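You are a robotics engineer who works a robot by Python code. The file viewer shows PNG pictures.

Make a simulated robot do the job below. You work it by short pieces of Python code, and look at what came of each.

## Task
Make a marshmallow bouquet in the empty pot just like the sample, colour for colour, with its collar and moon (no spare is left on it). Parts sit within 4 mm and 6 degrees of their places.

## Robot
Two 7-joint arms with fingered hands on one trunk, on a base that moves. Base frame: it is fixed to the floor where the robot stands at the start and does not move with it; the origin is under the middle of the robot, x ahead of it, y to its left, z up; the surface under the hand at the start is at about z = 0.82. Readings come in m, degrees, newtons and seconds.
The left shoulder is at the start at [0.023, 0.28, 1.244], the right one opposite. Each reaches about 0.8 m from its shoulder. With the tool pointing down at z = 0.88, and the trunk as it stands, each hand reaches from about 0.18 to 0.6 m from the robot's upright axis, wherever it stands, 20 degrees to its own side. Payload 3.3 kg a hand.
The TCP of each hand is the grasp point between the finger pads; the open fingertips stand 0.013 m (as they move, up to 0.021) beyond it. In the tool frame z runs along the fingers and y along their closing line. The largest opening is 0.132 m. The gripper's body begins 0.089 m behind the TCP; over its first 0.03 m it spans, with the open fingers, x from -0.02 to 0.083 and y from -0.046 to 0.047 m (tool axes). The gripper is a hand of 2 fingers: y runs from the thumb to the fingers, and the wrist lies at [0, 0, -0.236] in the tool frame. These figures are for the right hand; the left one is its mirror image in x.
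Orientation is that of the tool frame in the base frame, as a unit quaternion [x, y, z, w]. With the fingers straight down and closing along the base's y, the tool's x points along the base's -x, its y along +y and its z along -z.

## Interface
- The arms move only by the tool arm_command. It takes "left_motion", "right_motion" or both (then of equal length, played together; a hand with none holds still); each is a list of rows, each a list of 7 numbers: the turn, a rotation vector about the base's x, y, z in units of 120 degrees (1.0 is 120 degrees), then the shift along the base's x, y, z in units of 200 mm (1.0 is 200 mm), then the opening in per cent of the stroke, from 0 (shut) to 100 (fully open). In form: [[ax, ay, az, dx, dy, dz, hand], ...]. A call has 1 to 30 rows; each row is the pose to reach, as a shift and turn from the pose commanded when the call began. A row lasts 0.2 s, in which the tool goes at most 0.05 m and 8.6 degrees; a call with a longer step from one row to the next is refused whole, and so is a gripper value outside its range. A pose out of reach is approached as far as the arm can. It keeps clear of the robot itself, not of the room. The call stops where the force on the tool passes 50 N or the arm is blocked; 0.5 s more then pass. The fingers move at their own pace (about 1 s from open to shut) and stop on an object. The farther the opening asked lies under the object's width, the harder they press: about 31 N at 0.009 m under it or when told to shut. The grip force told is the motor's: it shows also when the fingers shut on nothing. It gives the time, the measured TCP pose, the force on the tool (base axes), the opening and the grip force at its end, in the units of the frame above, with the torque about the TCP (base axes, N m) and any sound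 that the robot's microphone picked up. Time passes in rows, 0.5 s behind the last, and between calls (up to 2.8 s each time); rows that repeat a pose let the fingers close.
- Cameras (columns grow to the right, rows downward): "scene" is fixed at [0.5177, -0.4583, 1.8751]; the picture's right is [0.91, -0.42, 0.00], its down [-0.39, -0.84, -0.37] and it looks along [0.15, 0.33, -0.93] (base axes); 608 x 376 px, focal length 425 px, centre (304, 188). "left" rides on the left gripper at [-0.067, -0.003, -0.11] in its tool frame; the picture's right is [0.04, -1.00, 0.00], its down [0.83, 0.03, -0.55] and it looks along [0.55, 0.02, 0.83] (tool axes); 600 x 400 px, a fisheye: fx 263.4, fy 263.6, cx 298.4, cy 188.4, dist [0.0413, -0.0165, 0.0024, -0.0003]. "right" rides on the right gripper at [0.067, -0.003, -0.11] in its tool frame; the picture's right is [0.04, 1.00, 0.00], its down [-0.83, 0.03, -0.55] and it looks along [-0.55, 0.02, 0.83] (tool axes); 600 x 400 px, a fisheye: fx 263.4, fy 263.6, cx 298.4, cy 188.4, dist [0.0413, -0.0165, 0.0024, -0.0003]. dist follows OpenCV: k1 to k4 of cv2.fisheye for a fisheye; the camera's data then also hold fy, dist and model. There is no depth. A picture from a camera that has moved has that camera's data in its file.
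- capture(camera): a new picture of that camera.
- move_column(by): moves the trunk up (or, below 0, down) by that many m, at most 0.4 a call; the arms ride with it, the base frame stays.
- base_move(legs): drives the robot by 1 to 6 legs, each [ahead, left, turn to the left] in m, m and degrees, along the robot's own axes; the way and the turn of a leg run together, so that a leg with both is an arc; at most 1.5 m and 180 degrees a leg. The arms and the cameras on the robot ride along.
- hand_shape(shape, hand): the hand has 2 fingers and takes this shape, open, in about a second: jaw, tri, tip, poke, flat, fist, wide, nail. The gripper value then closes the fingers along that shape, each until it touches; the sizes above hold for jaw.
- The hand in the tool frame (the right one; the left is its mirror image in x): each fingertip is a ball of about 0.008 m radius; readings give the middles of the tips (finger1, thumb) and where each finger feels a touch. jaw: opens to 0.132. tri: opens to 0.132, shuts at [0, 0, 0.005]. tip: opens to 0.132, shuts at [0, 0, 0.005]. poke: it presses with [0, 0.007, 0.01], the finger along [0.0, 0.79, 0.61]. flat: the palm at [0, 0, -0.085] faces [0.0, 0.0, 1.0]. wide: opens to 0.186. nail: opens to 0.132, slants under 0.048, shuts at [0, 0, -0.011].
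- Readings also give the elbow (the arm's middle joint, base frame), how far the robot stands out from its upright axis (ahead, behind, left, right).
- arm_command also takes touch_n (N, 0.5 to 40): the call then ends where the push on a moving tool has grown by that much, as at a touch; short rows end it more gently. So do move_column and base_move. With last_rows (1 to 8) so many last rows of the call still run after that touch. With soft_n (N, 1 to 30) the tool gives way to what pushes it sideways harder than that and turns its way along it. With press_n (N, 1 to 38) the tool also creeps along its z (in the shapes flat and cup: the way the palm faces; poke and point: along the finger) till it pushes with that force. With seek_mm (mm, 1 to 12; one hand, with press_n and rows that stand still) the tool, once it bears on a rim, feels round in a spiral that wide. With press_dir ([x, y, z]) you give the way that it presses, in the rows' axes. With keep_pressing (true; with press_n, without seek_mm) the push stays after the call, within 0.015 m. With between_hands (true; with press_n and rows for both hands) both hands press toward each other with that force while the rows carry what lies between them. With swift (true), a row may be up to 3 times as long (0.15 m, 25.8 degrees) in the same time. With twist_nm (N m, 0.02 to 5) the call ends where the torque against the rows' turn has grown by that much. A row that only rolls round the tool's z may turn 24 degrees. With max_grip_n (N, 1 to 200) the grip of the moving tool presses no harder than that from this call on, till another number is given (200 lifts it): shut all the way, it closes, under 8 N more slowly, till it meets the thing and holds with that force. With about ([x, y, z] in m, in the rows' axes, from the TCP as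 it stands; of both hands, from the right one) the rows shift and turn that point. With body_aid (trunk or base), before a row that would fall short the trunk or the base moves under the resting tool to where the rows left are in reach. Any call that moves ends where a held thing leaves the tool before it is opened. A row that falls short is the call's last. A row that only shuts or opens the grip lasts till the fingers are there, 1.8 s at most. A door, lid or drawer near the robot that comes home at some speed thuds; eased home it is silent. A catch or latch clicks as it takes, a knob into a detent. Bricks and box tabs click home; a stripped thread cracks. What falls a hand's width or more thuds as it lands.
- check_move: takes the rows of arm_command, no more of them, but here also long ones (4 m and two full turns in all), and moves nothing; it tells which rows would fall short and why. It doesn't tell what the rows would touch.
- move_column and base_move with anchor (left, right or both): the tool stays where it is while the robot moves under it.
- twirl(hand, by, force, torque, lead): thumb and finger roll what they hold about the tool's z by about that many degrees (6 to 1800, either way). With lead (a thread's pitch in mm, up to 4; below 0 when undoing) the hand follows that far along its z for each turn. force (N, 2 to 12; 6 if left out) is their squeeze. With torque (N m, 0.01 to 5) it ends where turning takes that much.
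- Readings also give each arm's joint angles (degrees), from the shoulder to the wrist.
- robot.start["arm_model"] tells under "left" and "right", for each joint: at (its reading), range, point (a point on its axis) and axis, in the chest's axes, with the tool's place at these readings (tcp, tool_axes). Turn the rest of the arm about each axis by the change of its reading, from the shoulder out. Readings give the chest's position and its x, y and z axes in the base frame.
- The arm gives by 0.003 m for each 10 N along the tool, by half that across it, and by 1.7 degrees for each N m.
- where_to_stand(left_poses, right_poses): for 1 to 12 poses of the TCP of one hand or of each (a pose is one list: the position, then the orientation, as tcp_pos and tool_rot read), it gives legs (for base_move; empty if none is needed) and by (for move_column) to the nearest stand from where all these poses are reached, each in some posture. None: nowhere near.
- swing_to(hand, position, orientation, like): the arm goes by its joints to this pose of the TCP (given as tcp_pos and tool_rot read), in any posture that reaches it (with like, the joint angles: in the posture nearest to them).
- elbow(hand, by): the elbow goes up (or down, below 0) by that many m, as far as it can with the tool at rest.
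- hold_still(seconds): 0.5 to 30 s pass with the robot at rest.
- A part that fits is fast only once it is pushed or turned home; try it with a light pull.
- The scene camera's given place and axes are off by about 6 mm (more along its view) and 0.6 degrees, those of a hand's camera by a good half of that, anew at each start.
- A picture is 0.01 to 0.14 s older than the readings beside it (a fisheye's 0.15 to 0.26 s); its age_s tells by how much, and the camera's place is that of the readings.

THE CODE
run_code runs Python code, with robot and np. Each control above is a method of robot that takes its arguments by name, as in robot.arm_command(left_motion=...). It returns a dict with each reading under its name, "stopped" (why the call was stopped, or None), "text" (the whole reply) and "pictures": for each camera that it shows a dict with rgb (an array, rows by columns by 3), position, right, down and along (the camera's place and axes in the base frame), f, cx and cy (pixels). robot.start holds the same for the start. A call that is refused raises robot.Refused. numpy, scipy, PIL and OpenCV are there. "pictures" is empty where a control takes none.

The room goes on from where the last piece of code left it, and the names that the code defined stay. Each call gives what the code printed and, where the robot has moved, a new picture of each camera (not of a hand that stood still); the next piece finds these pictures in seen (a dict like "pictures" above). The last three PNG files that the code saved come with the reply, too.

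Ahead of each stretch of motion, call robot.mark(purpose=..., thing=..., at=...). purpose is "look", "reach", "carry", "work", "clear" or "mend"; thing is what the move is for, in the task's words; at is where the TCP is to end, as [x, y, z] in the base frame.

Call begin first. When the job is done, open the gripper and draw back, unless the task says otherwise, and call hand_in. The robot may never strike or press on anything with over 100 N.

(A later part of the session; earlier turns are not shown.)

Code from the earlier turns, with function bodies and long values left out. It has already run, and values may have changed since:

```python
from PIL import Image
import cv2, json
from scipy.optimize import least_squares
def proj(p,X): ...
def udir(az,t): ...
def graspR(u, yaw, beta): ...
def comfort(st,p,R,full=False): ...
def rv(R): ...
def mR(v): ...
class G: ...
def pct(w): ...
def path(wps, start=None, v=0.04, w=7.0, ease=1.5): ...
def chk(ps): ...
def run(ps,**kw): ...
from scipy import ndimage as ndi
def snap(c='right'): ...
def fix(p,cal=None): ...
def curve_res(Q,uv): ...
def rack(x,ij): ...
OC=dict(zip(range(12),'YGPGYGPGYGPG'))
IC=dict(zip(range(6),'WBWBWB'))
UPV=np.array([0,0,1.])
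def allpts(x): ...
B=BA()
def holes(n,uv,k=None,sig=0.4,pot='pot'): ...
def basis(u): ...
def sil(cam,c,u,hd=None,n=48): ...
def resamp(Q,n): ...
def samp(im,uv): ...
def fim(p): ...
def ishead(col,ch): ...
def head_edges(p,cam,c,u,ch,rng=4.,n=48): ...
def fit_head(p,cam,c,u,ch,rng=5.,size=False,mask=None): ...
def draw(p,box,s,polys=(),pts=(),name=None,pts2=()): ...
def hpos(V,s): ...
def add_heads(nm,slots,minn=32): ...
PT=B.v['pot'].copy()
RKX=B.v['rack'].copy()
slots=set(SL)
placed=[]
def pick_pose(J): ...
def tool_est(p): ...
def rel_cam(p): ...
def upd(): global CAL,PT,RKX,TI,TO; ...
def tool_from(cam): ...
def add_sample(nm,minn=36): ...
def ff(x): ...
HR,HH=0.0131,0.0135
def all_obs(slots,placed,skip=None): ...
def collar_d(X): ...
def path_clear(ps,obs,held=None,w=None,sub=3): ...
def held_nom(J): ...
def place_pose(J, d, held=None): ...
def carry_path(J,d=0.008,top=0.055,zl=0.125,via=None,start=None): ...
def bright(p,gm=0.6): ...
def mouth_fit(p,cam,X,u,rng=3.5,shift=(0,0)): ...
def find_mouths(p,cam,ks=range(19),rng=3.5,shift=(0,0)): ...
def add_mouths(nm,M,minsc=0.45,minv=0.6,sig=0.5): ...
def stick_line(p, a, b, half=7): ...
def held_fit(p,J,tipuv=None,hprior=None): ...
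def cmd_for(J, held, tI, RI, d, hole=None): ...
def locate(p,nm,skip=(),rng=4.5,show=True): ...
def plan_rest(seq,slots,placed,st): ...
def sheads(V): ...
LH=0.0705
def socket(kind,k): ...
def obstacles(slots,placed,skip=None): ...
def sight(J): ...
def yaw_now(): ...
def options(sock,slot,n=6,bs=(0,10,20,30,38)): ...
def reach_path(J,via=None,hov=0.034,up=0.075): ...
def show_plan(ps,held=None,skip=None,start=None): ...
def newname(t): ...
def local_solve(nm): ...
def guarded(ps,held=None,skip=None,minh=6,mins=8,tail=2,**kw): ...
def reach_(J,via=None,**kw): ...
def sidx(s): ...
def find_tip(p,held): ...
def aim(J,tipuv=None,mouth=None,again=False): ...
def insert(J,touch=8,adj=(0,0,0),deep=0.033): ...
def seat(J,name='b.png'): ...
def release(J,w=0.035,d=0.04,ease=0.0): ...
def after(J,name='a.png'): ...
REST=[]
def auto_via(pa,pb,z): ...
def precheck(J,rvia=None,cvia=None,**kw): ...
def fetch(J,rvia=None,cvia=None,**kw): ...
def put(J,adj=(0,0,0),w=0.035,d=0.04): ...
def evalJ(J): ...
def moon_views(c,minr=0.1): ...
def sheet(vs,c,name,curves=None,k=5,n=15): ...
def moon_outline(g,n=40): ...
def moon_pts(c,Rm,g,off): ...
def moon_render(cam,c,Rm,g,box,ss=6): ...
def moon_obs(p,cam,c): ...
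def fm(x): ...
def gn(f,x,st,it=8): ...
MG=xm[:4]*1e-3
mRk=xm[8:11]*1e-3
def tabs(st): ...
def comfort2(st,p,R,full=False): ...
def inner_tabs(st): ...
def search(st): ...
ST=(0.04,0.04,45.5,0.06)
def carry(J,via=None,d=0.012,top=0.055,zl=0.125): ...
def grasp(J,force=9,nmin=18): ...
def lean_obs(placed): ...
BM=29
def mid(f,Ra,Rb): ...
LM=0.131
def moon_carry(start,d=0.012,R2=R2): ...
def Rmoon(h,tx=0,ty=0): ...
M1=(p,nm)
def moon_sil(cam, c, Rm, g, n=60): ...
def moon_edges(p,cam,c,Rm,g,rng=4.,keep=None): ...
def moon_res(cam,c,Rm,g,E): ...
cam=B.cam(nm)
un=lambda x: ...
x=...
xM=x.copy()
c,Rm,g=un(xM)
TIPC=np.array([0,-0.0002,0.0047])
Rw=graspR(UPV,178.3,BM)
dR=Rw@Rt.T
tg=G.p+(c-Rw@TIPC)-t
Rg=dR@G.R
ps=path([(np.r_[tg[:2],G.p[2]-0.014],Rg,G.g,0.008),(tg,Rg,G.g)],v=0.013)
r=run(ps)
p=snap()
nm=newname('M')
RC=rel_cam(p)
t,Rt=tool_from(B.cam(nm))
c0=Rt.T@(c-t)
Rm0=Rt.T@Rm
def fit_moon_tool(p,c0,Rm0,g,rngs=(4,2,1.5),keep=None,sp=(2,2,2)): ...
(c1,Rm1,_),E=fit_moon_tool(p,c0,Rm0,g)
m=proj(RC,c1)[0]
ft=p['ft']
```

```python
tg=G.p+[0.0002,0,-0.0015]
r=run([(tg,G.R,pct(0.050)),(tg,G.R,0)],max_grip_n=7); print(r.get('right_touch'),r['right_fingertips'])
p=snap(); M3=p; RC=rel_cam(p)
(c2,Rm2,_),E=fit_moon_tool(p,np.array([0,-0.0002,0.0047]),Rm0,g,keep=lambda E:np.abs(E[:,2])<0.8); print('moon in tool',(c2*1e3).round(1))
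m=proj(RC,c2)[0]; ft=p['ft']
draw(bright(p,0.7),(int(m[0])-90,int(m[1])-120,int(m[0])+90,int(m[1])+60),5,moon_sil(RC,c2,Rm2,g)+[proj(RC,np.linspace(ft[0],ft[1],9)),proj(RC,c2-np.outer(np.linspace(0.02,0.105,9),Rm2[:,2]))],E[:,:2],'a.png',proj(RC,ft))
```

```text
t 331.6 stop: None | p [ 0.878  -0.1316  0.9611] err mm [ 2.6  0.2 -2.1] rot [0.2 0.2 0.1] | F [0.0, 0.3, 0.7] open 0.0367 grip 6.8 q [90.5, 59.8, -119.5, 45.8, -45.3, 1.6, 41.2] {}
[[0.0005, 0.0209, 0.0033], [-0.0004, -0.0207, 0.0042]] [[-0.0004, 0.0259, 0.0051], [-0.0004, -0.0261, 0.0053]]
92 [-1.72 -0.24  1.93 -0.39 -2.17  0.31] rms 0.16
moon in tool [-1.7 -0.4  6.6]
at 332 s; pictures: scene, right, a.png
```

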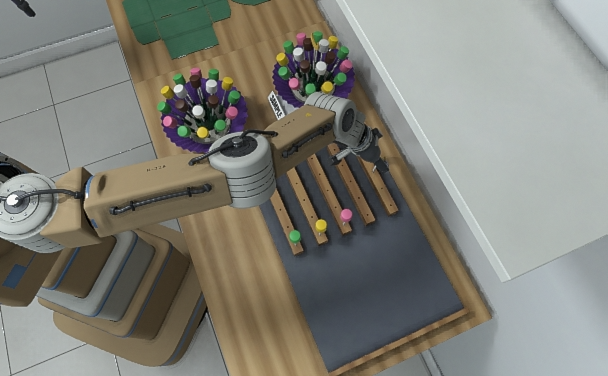

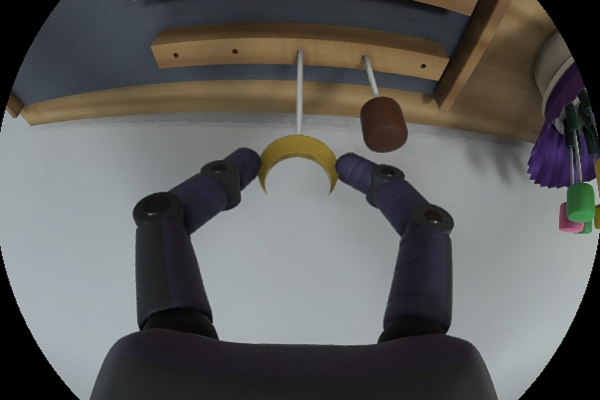

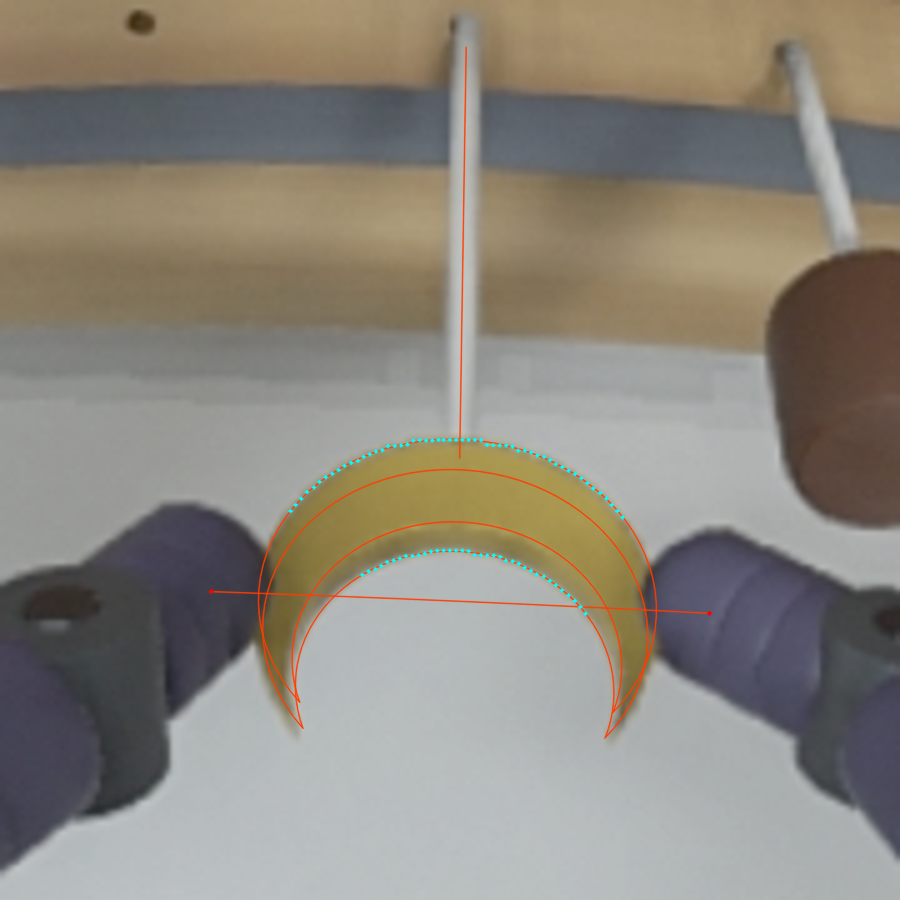

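```python
tC,uC=socket('c',0); HD=PT[2]+60-90; print(HD)
R2=Rmoon(HD)@Rm0.T; hM=(np.array([-0.0008,-0.0003,0.0055]),Rm0[:,2].copy(),LM)
placed.append('moon')
st=(G.p,G.R,0); b=moon_carry(st,d=0.014,R2=R2)
robot.mark(purpose='carry',thing='moon',at=(tC+[0,0,0.1035]-R2@hM[0]).tolist())
r=guarded(b,hM,None,mins=6); print(r.get('right_touch'))
p=snap(); p['touch']=r.get('right_touch'); nm=newname('M'); M4=(p,nm); RC=rel_cam(p); cam0=fix(p)
print('mouth px',proj(cam0,tC)[0],'tip px',proj(RC,hM[0]-LM*hM[1])[0])
draw(bright(p,0.6),(190,0,410,216),4.5,moon_sil(RC,hM[0],Rm0,g),[proj(RC,hM[0]-LM*hM[1])[0]],'a.png',proj(cam0,allpts(PT)).clip(-50,700))
m=proj(cam0,tC)[0]; x0=int(m[0])-40
draw(bright(p,0.55),(x0,0,x0+80,70),12,[],[],'b.png')
```

```text
-14.222959182143427
24 rows; hand [18, 24, 36, 52, 76, 99, 99, 99, 99, 99, 99, 99, 99, 99, 99, 99, 99, 99, 99, 99, 99, 95, 79, 74] stick [26, 30, 36, 36, 37, 35, 33, 40, 61, 90, 99, 99, 99, 99, 77, 61, 38, 28, 25, 30, 28, 26, 17, 11]
t 337.5 stop: None | p [0.5306 0.1735 1.1007] err mm [ 1.7 -1.2 -0.2] rot [ 0.   0.3 -0. ] | F [0.7, -0.3, 0.2] open 0.0368 grip 3.4 q [128.4, 3.7, -132.0, 103.4, -71.3, 13.6, 146.9] {}
[[-0.0014, 0.0208, 0.0043], [-0.0007, -0.0208, 0.0033]]
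mouth px [299.8508  22.7426] tip px [299.0313  33.7682]
at 337 s; pictures: scene, right, a.png, b.png
```

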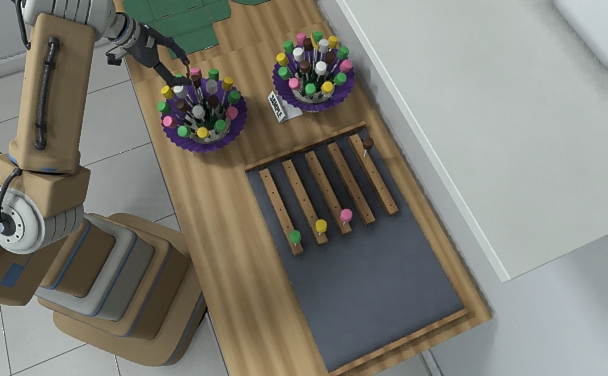

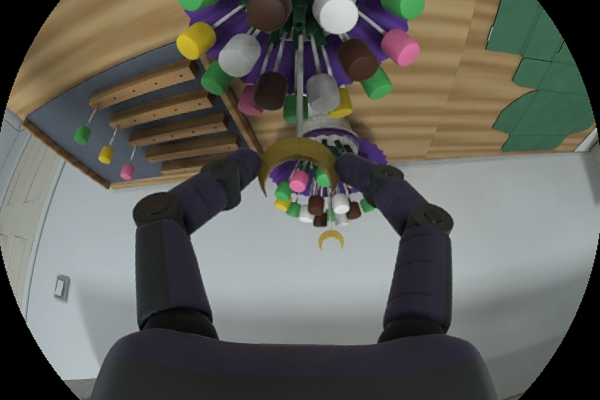

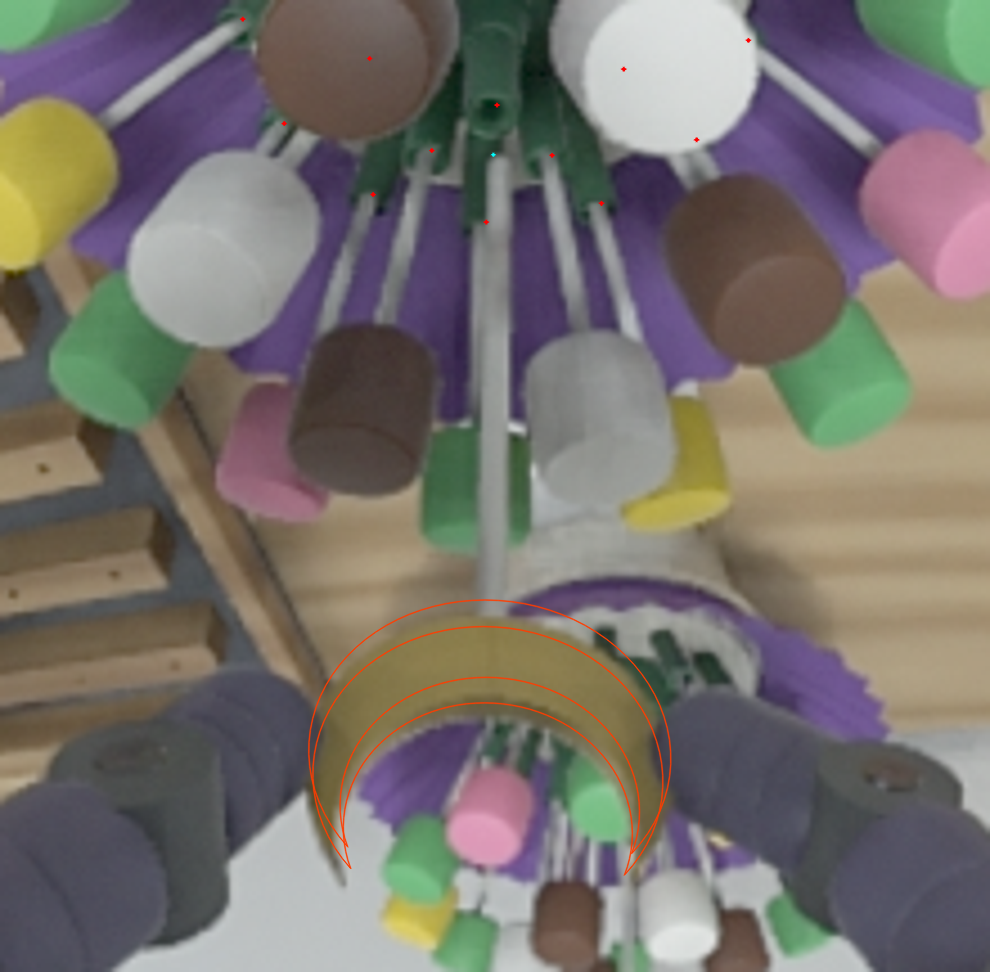

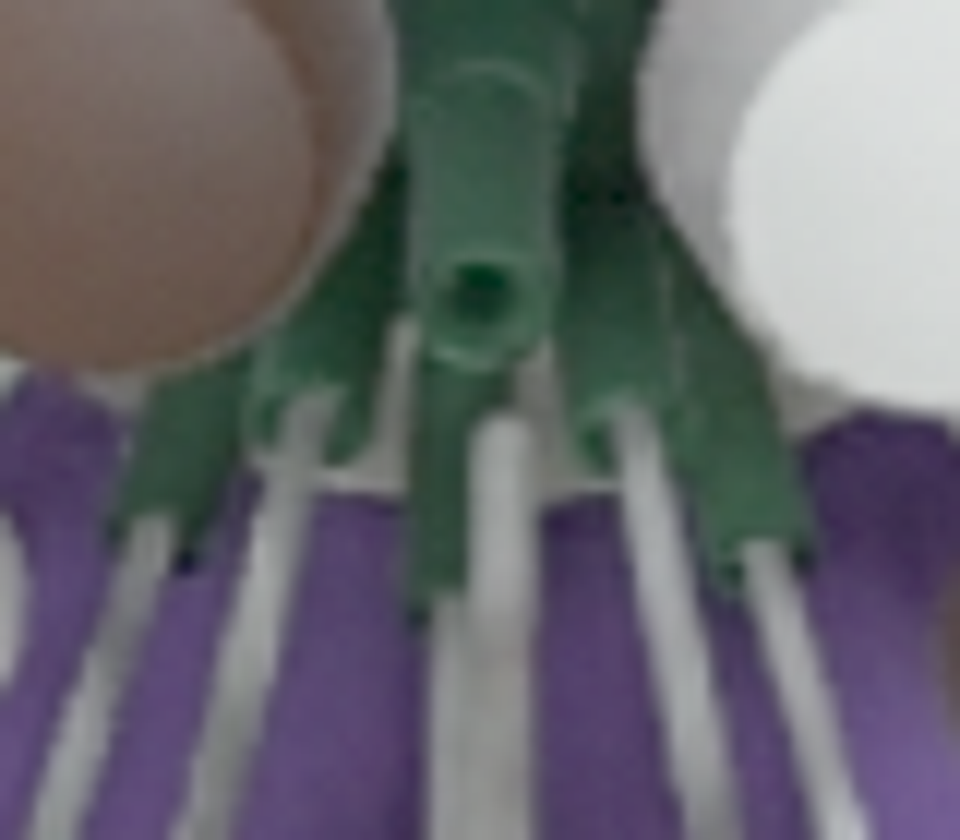

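```python
p,nm=M4; RC=rel_cam(p)
B.pic(nm,p); holes(nm,np.array([[298.9,25.0]]),[18],0.25); upd(); cam=B.cam(nm); tI,RI=tool_from(cam); tC,uC=socket('c',0)
print('tool-cmd',((tI-G.p)*1e3).round(1),'mouth resid',proj(cam,tC)[0]-[298.9,25.0])
def moon_edges2(p,cam,c,Rm,g,rng=3.):
    uv=proj(cam,c)[0]; box=np.array([int(uv[0])-70,int(uv[1])-70,int(uv[0])+70,int(uv[1])+70])
    mk=moon_render(cam,c,Rm,g,box); C=max(cv2.findContours((cv2.resize(mk,None,fx=4,fy=4,interpolation=cv2.INTER_CUBIC)>0.5).astype(np.uint8),cv2.RETR_EXTERNAL,cv2.CHAIN_APPROX_NONE)[0],key=len)[:,0].astype(float)
    C=(C+0.5)/4-0.5+box[:2]; C=ndi.gaussian_filter1d(C,3,axis=0,mode='wrap'); T=np.roll(C,-3,0)-np.roll(C,3,0); T/=np.linalg.norm(T,axis=1)[:,None]; N=np.c_[-T[:,1],T[:,0]]
    im=fim(p); s=np.arange(-rng,rng+.01,0.125); E=[]
    N=N*np.sign(np.mean(samp(mk[...,None],C-1.5*N-box[:2])-samp(mk[...,None],C+1.5*N-box[:2])))
    for q,n_ in zip(C[::5],N[::5]):
        V=samp(im,q+s[:,None]*n_); gr=np.linalg.norm(ndi.gaussian_filter1d(V,3,axis=0,order=1),axis=1)*8; i=gr.argmax()
        if 2<i<len(s)-3 and gr[i]>12: E.append([*(q+s[i]*n_),*n_])
    return np.array(E)
def held_moon(p,tipuv,c0,Rm0,LBM=0.1288):
    RC=rel_cam(p); y=np.zeros(6); U=lambda y:(c0+y[:3]*1e-3,mR(np.radians(y[3:]))@Rm0,g); tm=np.array(p['touch']).mean(0)
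    for rg in (3.5,2,1.5):
        E=moon_edges2(p,RC,*U(y),rng=rg)
        def f(y):
            c,Rm,_=U(y); o=[moon_res(RC,c,Rm,g,E)/0.6,y[:3]/2,y[3:]/3,[(c-tm)@Rm[:,0]/0.0012]]
            if tipuv is not None: o.append((proj(RC,c-LBM*Rm[:,2])[0]-tipuv)/0.15)
            return np.concatenate(o)
        rr=least_squares(f,y,loss='soft_l1'); y=rr.x
    print(len(E),y.round(2),'rms',(np.std(rr.fun[:len(E)])*0.6).round(2)); return U(y)[:2],E
(cH,RH),E=held_moon(p,np.array([300.25,36.3]),np.array([-0.0017,-0.0004,0.0055]),Rm0); print('moon in tool',(cH*1e3).round(1),'touch',p['touch'])
LM=0.1308; tip=tI+RI@(cH-LM*RH[:,2]); print('tip-mouth',((tip-tC)*1e3).round(1),'axis',(RI@RH[:,2]).round(3),'normal heading',np.degrees(np.arctan2(*(RI@RH[:,0])[1::-1])))
m=proj(RC,cH)[0]
draw(bright(p,0.7),(int(m[0])-80,0,int(m[0])+80,int(m[1])+50),5,moon_sil(RC,cH,RH,g)+[proj(RC,cH-np.outer(np.linspace(0.02,0.1288,9),RH[:,2]))],E[:,:2],'a.png',proj(cam,allpts(PT)).clip(-50,700))
```

```text
tool-cmd [ 1.3 -0.5  0.8] mouth resid [ 0.0453 -0.1174]
167 [ 0.18  0.02 -3.46 -0.44 -0.1   0.23] rms 0.44
moon in tool [-1.5 -0.4  2. ] touch [[-0.0014, 0.0208, 0.0043], [-0.0007, -0.0208, 0.0033]]
tip-mouth [ 0.3  1.1 18.3] axis [-0.001 -0.01   1.   ] normal heading -14.14360813341147
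at 337 s; pictures: a.png
```

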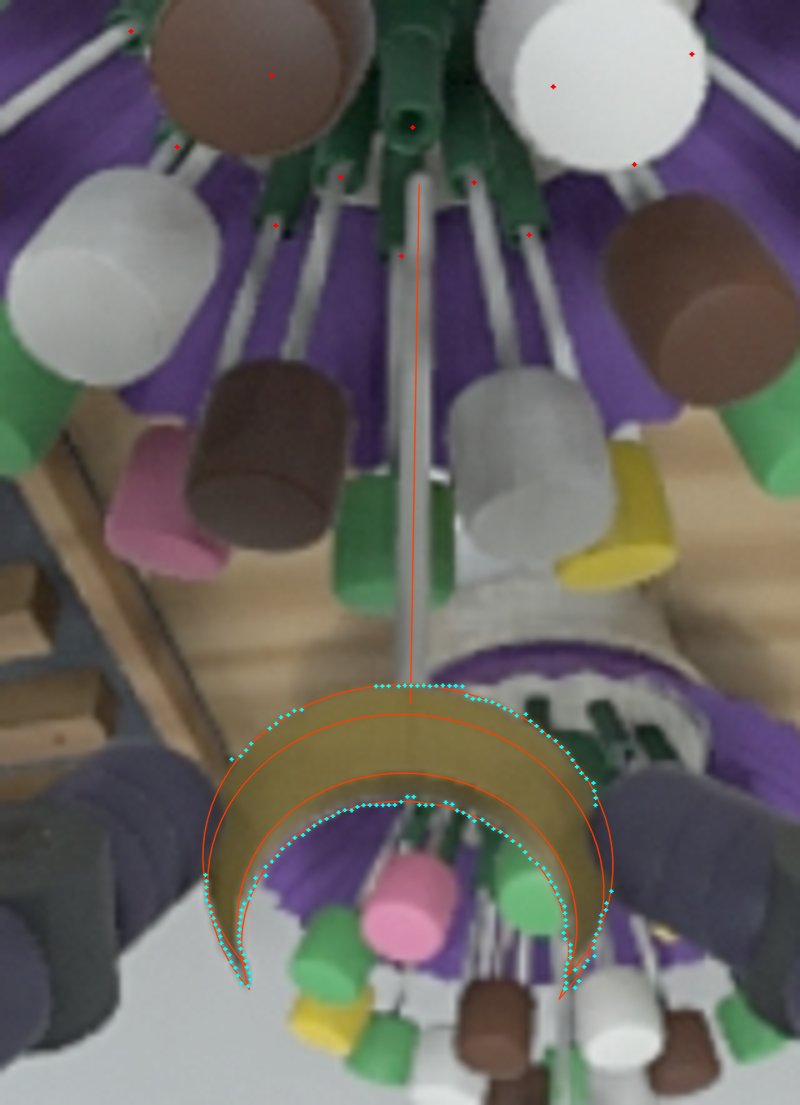

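```python
ax=RI@RH[:,2]; dR=mR(np.cross(ax,UPV)); tipT=cH-LM*RH[:,2]+RI.T@np.array([0.0005,-0.0001,-0.001])
Rq=dR@G.R; pq=G.p+(tC-dR@RI@tipT)-tI   # command for the tip in the mouth
print(((pq-G.p)*1e3).round(1))
r=run([(pq+[0,0,d],Rq,0) for d in (0.013,0.008,0.004,0.001,-0.002,-0.005,-0.008)],touch_n=2.5); print(r.get('right_touch'))
p=snap(); p['touch']=r.get('right_touch'); M5=p; RC=rel_cam(p); cam0=fix(p)
(cH2,RH2),E=held_moon(p,None,cH,RH); print('moon in tool',(cH2*1e3).round(1))
m=proj(RC,cH2)[0]
draw(bright(p,0.6),(int(m[0])-80,0,int(m[0])+80,int(m[1])+50),5,moon_sil(RC,cH2,RH2,g),[],'a.png',proj(cam0,allpts(PT)).clip(-50,700))
m=proj(cam0,tC)[0]; x0=int(m[0])-40
draw(bright(p,0.55),(x0,0,x0+80,70),12,[],[],'b.png')
```

```text
[ -0.7   0.4 -17.3]
t 339.4 stop: None | p [0.5297 0.1746 1.0758] err mm [ 1.5 -0.5  0.2] rot [ 0.1  0.1 -0. ] | F [0.2, -0.1, 0.3] open 0.0367 grip 3.4 q [124.5, 2.5, -132.9, 102.6, -70.7, 10.6, 148.5] {}
[[-0.0004, 0.0211, 0.0035], [-0.0011, -0.0209, 0.0034]]
179 [-0.22  0.03  0.23 -0.4   1.26  0.55] rms 0.49
moon in tool [-1.7 -0.4  2.3]
at 339 s; pictures: scene, right, a.png, b.png
```

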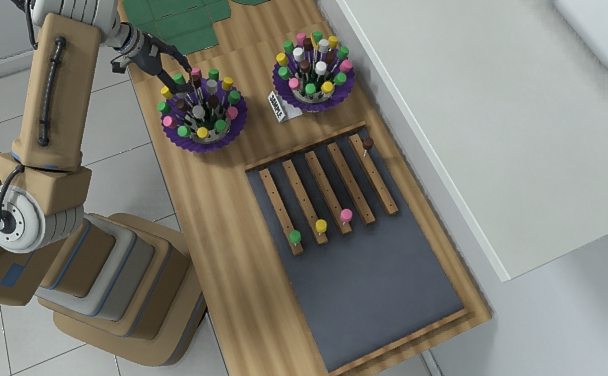

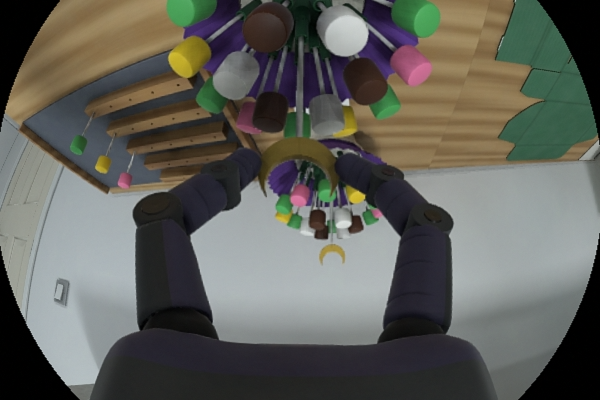

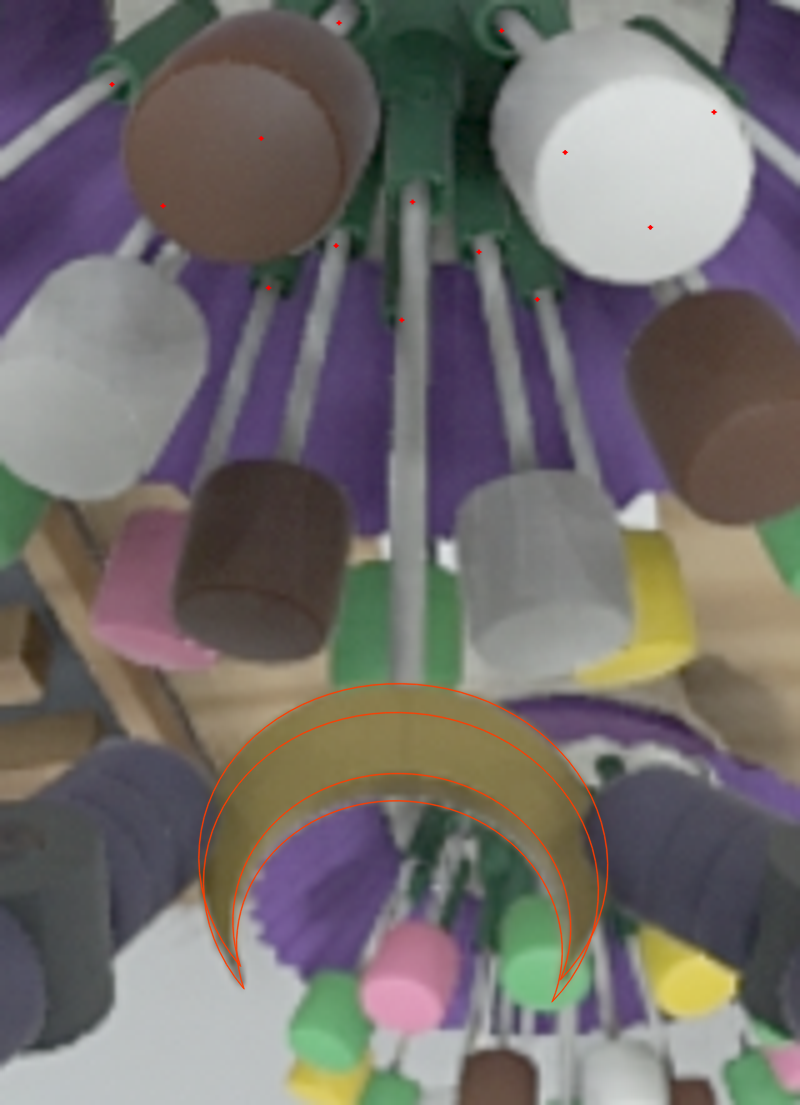

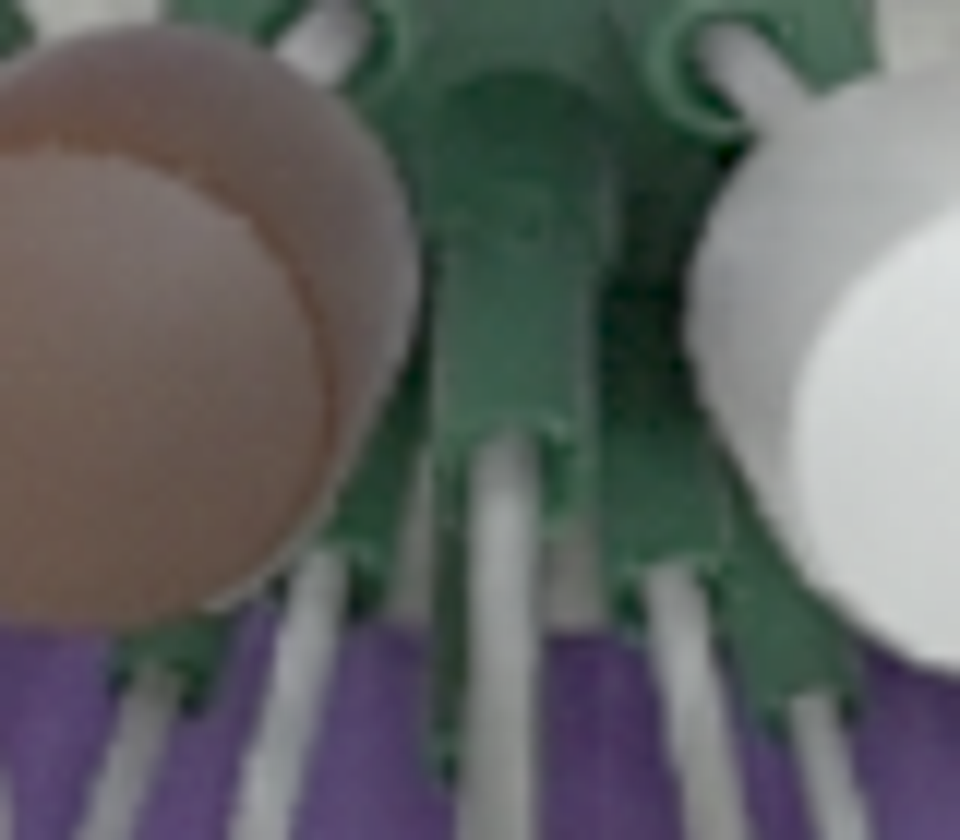

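```python
r=run([(pq+[0,0,d],Rq,0) for d in (-0.011,-0.015,-0.019,-0.022,-0.024,-0.0255,-0.027,-0.0285,-0.030)],touch_n=2.0); print(r.get('right_touch'), 'depth cmd',((pq-G.p)*1e3).round(1))
p=snap(); p['touch']=r.get('right_touch'); M6=p; RC=rel_cam(p); cam0=fix(p); t6,R6=tool_from(cam0)
(cH3,RH3),E=held_moon(p,None,cH2,RH); print('moon in tool',(cH3*1e3).round(1),'moon-mouth',((t6+R6@cH3-tC)*1e3).round(1),'heading',np.degrees(np.arctan2(*(R6@RH3[:,0])[1::-1])))
m=proj(RC,cH3)[0]
draw(bright(p,0.6),(int(m[0])-80,0,int(m[0])+80,int(m[1])+50),5,moon_sil(RC,cH3,RH3,g),[],'a.png',proj(cam0,allpts(PT)).clip(-50,700))
```

```text
t 341.7 stop: None | p [0.5287 0.1751 1.0533] err mm [ 0.5 -0.  -0.3] rot [ 0.1  0.1 -0. ] | F [-0.8, -0.2, 0.8] open 0.0362 grip 3.7 q [121.0, 1.9, -133.9, 101.7, -70.0, 7.9, 149.5] {}
[[-0.0014, 0.02, 0.0029], [-0.0007, -0.0189, 0.0035]] depth cmd [ 0.  0. 30.]
159 [ 0.36 -0.03 -2.49 -1.46 -6.12  2.5 ] rms 0.46
moon in tool [-1.4 -0.4 -0.2] moon-mouth [ -2.8   0.1 103.8] heading -15.845500824711909
at 342 s; pictures: scene, right, a.png
```

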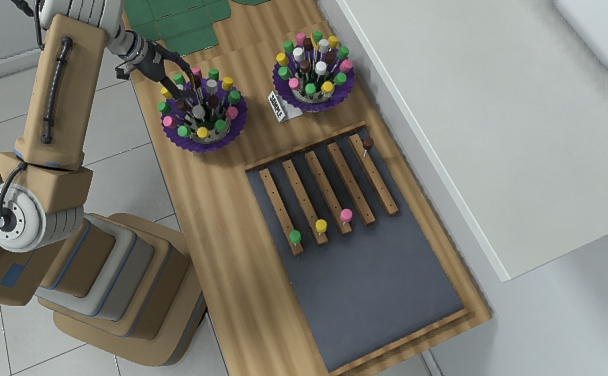

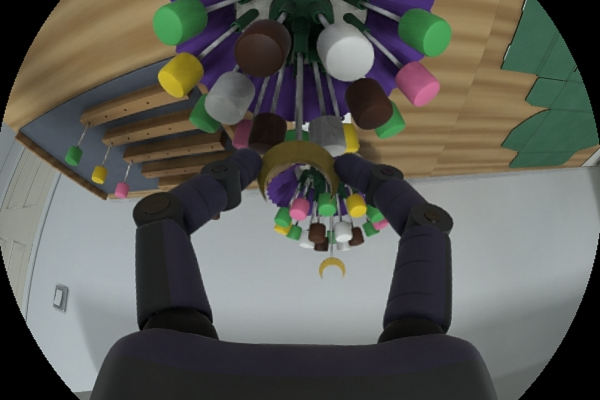

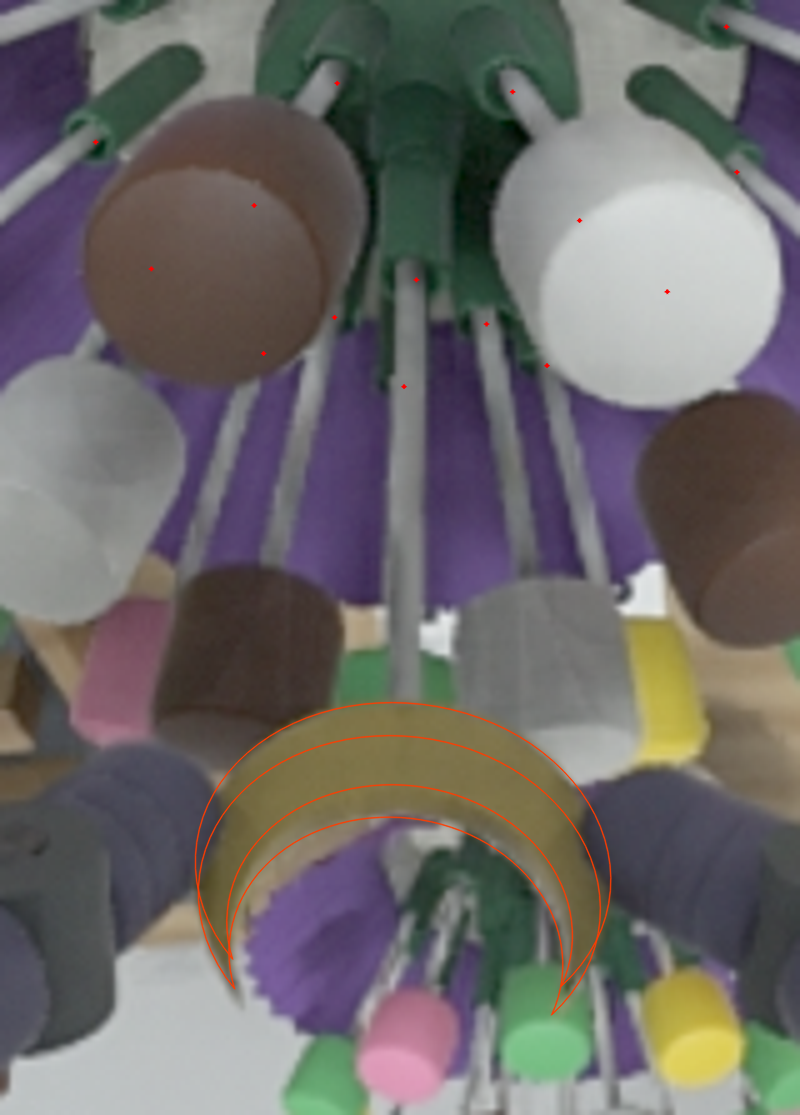

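```python
p0,R0=G.p.copy(),G.R.copy(); gO=pct(0.072); pe=p0+np.array([-0.03,0.008,0.06])
robot.mark(purpose='clear',thing='moon',at=pe.tolist())
ps=[(p0,R0,gO)]+path([(p0+[-0.004,0.001,0.025],R0,gO,0.015),(pe,R0,gO)],start=(p0,R0,gO),v=0.02)
print(chk(ps)); r=run(ps)
p=snap(); M7=p; cam0=fix(p); m=proj(cam0,tC+[0,0,0.1035])[0]; print(m)
draw(bright(p,0.6),(int(m[0])-90,0,int(m[0])+90,int(m[1])+60),5,moon_sil(cam0,tC+[0,0,0.1035],Rmoon(HD),g),[],'a.png',proj(cam0,allpts(PT)).clip(-50,700))
```

```text
every row is in reach
t 344.1 stop: None | p [0.4978 0.1843 1.1139] err mm [-0.4  1.2  0.3] rot [ 0.1  0.1 -0. ] | F [-0.2, -0.3, -0.2] open 0.0714 grip 0.0 q [129.8, -0.2, -128.0, 103.6, -73.9, 17.3, 150.2] {}
[294.9657 123.9409]
at 344 s; pictures: scene, right, a.png
```

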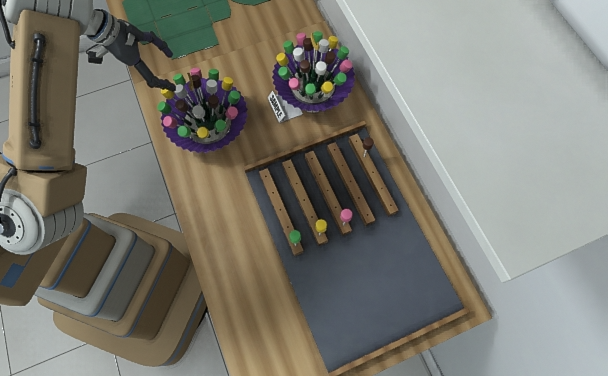

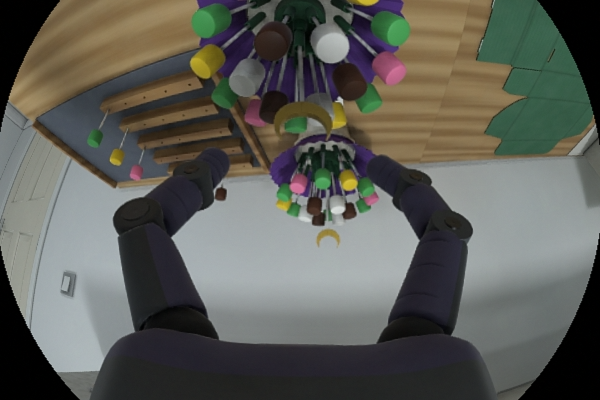

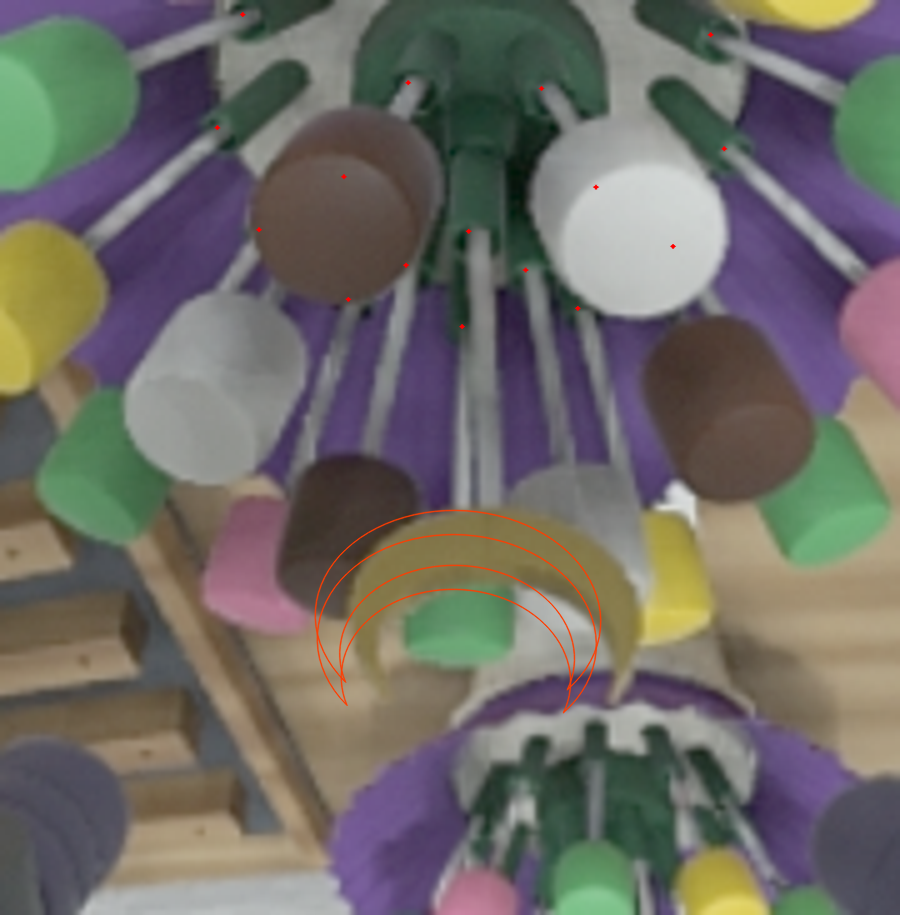

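```python
p=M7; nm=newname('F'); B.pic(nm,p); upd(); cam=B.cam(nm)
# moon: tip on the tube's floor, two leans and a heading
def mpose(y):
    Rm=Rmoon(y[2],y[0],y[1]); return tC+[0,0,-0.012]+(0.1155+y[3]*1e-3)*Rm[:,2],Rm,g
y=np.array([-2.6,0,HD,0.])
for rg in (3.5,2,1.5):
    E=moon_edges2(p,cam,*mpose(y),rng=rg)
    rr=least_squares(lambda y:np.r_[moon_res(cam,*mpose(y),E)/0.5,y[3]/1.0,(y[2]-HD)/10],y,loss='soft_l1'); y=rr.x
print('moon lean x,y, heading, height',y.round(1),'want heading %.1f'%HD,len(E))
m=proj(cam,mpose(y)[0])[0]
a=draw(bright(p,0.6),(int(m[0])-45,int(m[1])-40,int(m[0])+45,int(m[1])+35),9,moon_sil(cam,*mpose(y)),[],'a.png')
s=snap('scene'); A=draw(bright(s,0.8),(150,55,260,165),7); Bq=draw(bright(s,0.8),(258,15,368,125),7)
Image.fromarray(np.concatenate([A,Bq],1)).save('b.png')
print(len(REST),[r_[0] for r_ in REST])
```

```text
moon lean x,y, heading, height [ -3.1  -1.1 -14.9   2.4] want heading -14.2 127
17 ['R17', 'R21', 'R25', 'R29', 'R33', 'R37', 'R41', 'R45', 'R49', 'R53', 'R57', 'R62', 'R66', 'R70', 'R74', 'R78', 'R82']
at 344 s; pictures: a.png, b.png
```

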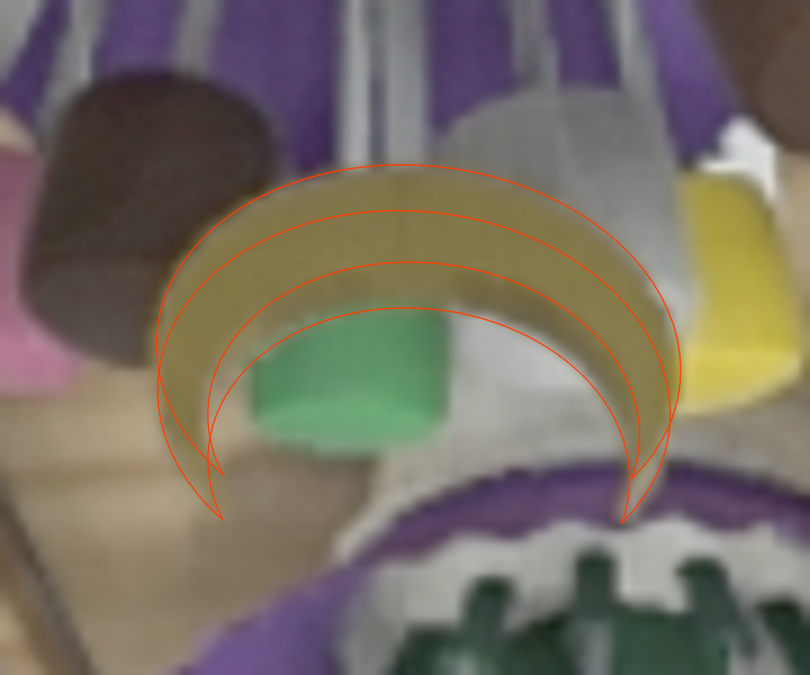

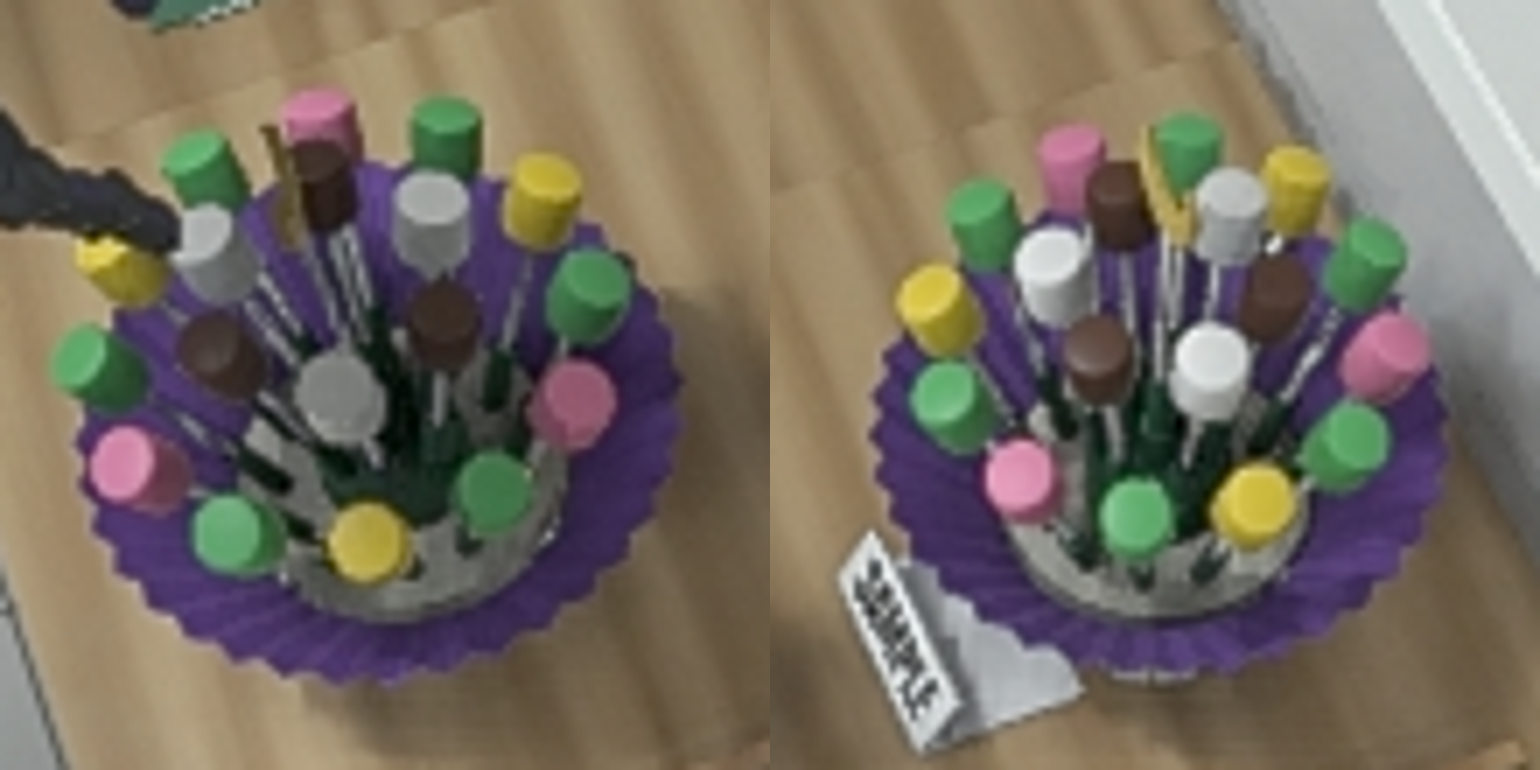

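```python
views=[(n_,pl) for n_,pl in REST]+[(nm,list(placed)),(M4[1],list(placed))]
res={}
for s in [q for q in placed if q!='moon']:
    t,u=socket(*s); az=np.degrees(np.arctan2(u[1],u[0])); tl=np.degrees(np.arccos(u[2])); u2=udir(az,tl+3); c=t-0.012*u+(LH+0.012)*u2
    ch=(OC if s[0]=='o' else IC)[s[1]]; O=[]
    for n_,pl in views:
        if s not in pl: continue
        cam=B.cam(n_); uv=proj(cam,c)[0]
        if not (40<uv[0]<560 and 20<uv[1]<200): continue
        f=fit_head(B.pics[n_],cam,c,u2,ch,rng=5.)
        if f and f['n']>=24: O.append((cam,f['uv']))
    if len(O)<2: print(s,ch,'few views',len(O)); continue
    rr=least_squares(lambda x:np.concatenate([(proj(cm,c+x*1e-3)[0]-uv)/0.6 for cm,uv in O]+[x/6]),np.zeros(3),loss='cauchy')
    X=c+rr.x*1e-3; e=X-t; lean=np.degrees(np.arccos((e+0.012*u)@u/np.linalg.norm(e+0.012*u)))
    print(s,ch,len(O),'views; over mouth %.1f'%(np.linalg.norm(e)*1e3),'lean %.1f'%lean,'rms %.2f'%(np.median(np.abs(rr.fun[:-3]))*0.6))
print('sample',B.v['samp'][3])
```

```text
Traceback (most recent call last):
  File "code124", line 10, in <module>
    f=fit_head(B.pics[n_],cam,c,u2,ch,rng=5.)
  File "code42", line 33, in fit_head
    E=head_edges(p,cam,c+x[0]*a+x[1]*b+x[2]*d,u,ch,rg)
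  File "code42", line 22, in head_edges
    im=fim(p); Q,N=resamp(sil(cam,c,u),n); s=np.arange(-rng-2,rng+2.01,0.25); uv=Q[:,None]+s[None,:,None]*N[:,None]; V=samp(im,uv)
                          ~~~^^^^^^^^^
  File "code42", line 7, in sil
    r,h,rho=hd if hd is not None else HD; a,b=basis(u); t=np.linspace(0,2*np.pi,48,endpoint=False); ph=np.linspace(0,np.pi/2,4)
    ^^^^^^^
TypeError: cannot unpack non-iterable numpy.float64 object
at 344 s; pictures: none, as the robot has not moved
```

```python
import linecache,re
HDM=HD
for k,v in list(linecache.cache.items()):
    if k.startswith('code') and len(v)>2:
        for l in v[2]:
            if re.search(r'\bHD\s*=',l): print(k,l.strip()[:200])
print(HR,HH)
```

```text
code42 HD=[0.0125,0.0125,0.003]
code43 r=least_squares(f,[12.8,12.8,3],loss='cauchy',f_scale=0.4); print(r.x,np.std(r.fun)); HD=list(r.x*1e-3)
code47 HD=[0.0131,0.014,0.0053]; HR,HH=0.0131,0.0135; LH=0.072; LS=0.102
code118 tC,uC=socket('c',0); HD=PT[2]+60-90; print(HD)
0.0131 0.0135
at 344 s; pictures: none, as the robot has not moved
```

```python
HD=[0.0131,0.014,0.0053]
for s in [q for q in placed if q!='moon']:
    t,u=socket(*s); az=np.degrees(np.arctan2(u[1],u[0])); tl=np.degrees(np.arccos(u[2])); u2=udir(az,tl+3); c=t-0.012*u+(LH+0.012)*u2
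    ch=(OC if s[0]=='o' else IC)[s[1]]; O=[]
    for n_,pl in views:
        if s not in pl: continue
        cam=B.cam(n_); uv=proj(cam,c)[0]
        if not (40<uv[0]<560 and 20<uv[1]<200): continue
        f=fit_head(B.pics[n_],cam,c,u2,ch,rng=5.)
        if f and f['n']>=(24 if ch in 'YGP' else 15): O.append((cam,f['uv']))
    if len(O)<2: print(s,ch,'few views',len(O)); continue
    rr=least_squares(lambda x:np.concatenate([(proj(cm,c+x*1e-3)[0]-uv)/0.6 for cm,uv in O]+[x/6]),np.zeros(3),loss='cauchy')
    X=c+rr.x*1e-3; e=X-t; lean=np.degrees(np.arccos((e+0.012*u)@u/np.linalg.norm(e+0.012*u)))
    print(s,ch,len(O),'views; over mouth %.1f'%(np.linalg.norm(e)*1e3),'lean %.1f'%lean,'rms %.2f'%(np.median(np.abs(rr.fun[:-3]))*0.6))
print('sample',B.v['samp'][3])
def lean_sil(cam,s):
    t,u=socket(*s); az=np.degrees(np.arctan2(u[1],u[0])); u2=udir(az,np.degrees(np.arccos(u[2]))+3); return sil(cam,t-0.012*u+(LH+0.012)*u2,u2)
draw(bright(M7,0.7),(170,0,430,150),5,[lean_sil(B.cam(nm),s) for s in placed if s!='moon'],[],'a.png')
```

```text
('o', 4) Y 12 views; over mouth 71.7 lean 3.1 rms 0.29
('o', 3) G 8 views; over mouth 71.7 lean 3.2 rms 0.30
('o', 2) P 12 views; over mouth 71.1 lean 3.3 rms 0.35
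('o', 1) G 10 views; over mouth 71.5 lean 3.3 rms 0.47
('o', 0) Y 13 views; over mouth 71.3 lean 3.3 rms 0.21
('o', 11) G 12 views; over mouth 71.6 lean 3.1 rms 0.26
('o', 5) G 7 views; over mouth 71.1 lean 2.7 rms 0.36
('o', 6) P 8 views; over mouth 70.8 lean 2.5 rms 0.38
('o', 7) G 4 views; over mouth 70.7 lean 2.6 rms 0.23
('o', 8) Y 2 views; over mouth 73.5 lean 1.1 rms 0.57
('o', 9) G 3 views; over mouth 70.3 lean 3.1 rms 0.30
('o', 10) P 6 views; over mouth 71.4 lean 3.5 rms 0.23
('i', 1) B 6 views; over mouth 71.0 lean 3.4 rms 0.73
('i', 0) W 5 views; over mouth 71.4 lean 3.1 rms 0.28
('i', 2) W 3 views; over mouth 70.6 lean 3.3 rms 0.47
('i', 3) B 4 views; over mouth 69.9 lean 2.6 rms 0.24
('i', 4) W 2 views; over mouth 67.2 lean 1.9 rms 0.08
('i', 5) B 2 views; over mouth 72.6 lean 2.8 rms 0.17
sample 0.07079752883507406
at 344 s; pictures: a.png
```

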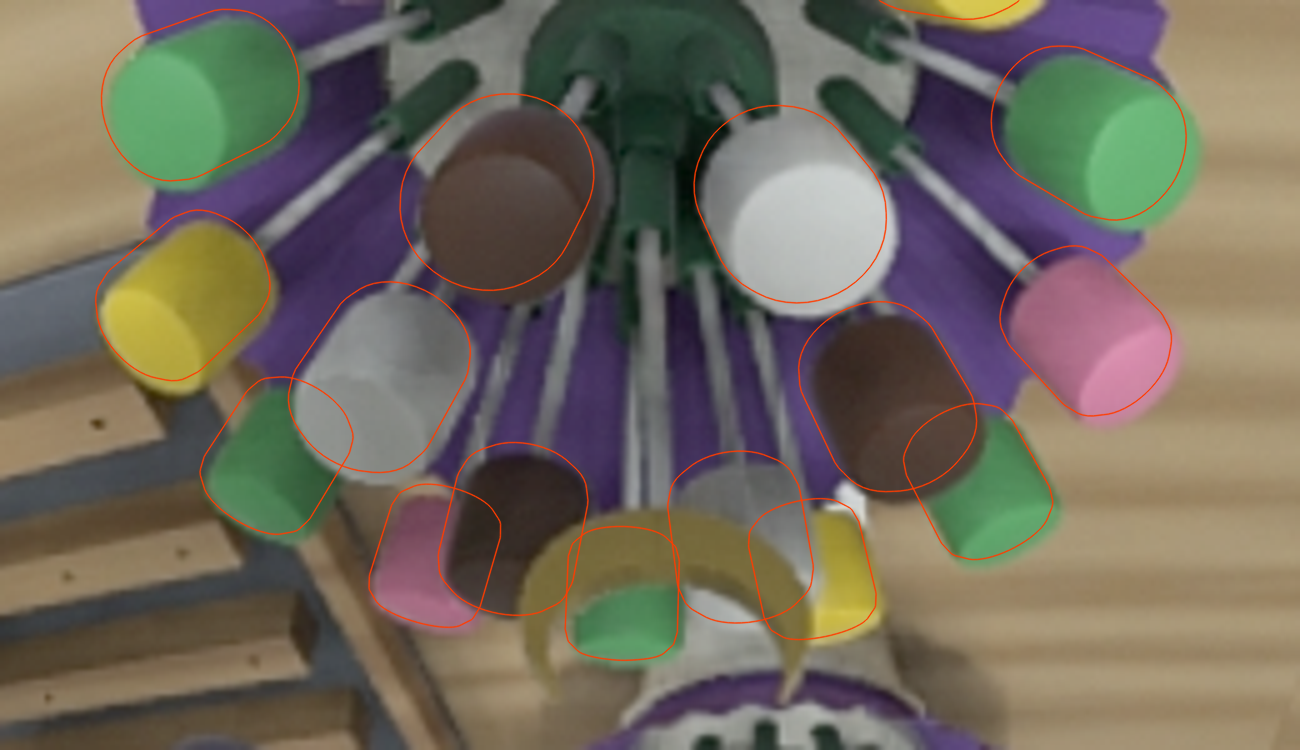

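```python
p0,R0=G.p.copy(),G.R.copy(); pe=p0+np.array([-0.05,0.0,0.07]); Re=mR([0,0,np.radians(15)])@R0
ps=path([(pe,Re,100)],v=0.025); t=chk(ps); print(t,comfort(ST,pe,Re,True)); show_plan(ps)
if 'every row' in t:
    robot.mark(purpose='clear',thing='bouquet',at=pe.tolist()); r=run(ps)
    s=snap('scene'); A=draw(bright(s,0.8),(150,55,260,165),7); Bq=draw(bright(s,0.8),(258,15,368,125),7)
    Image.fromarray(np.concatenate([A,Bq],1)).save('b.png')
    draw(bright(snap(),0.7),(190,0,410,240),4,[],[],'a.png')
```

```text
every row is in reach (np.float64(19.53351203492076), array([ 150,   -1, -126,  115,  -63,   27,  145]))
5 rows; hand [90, 99, 99, 99, 99] 
t 345.6 stop: None | p [0.4494 0.1832 1.1826] err mm [ 1.2  0.1 -1. ] rot [-0.1 -0.  -0.2] | F [0.2, -0.2, 0.7] open 0.1309 grip 0.1 q [143.7, 1.4, -119.4, 114.5, -72.5, 23.2, 144.3] {}
at 346 s; pictures: scene, right, b.png, a.png
```

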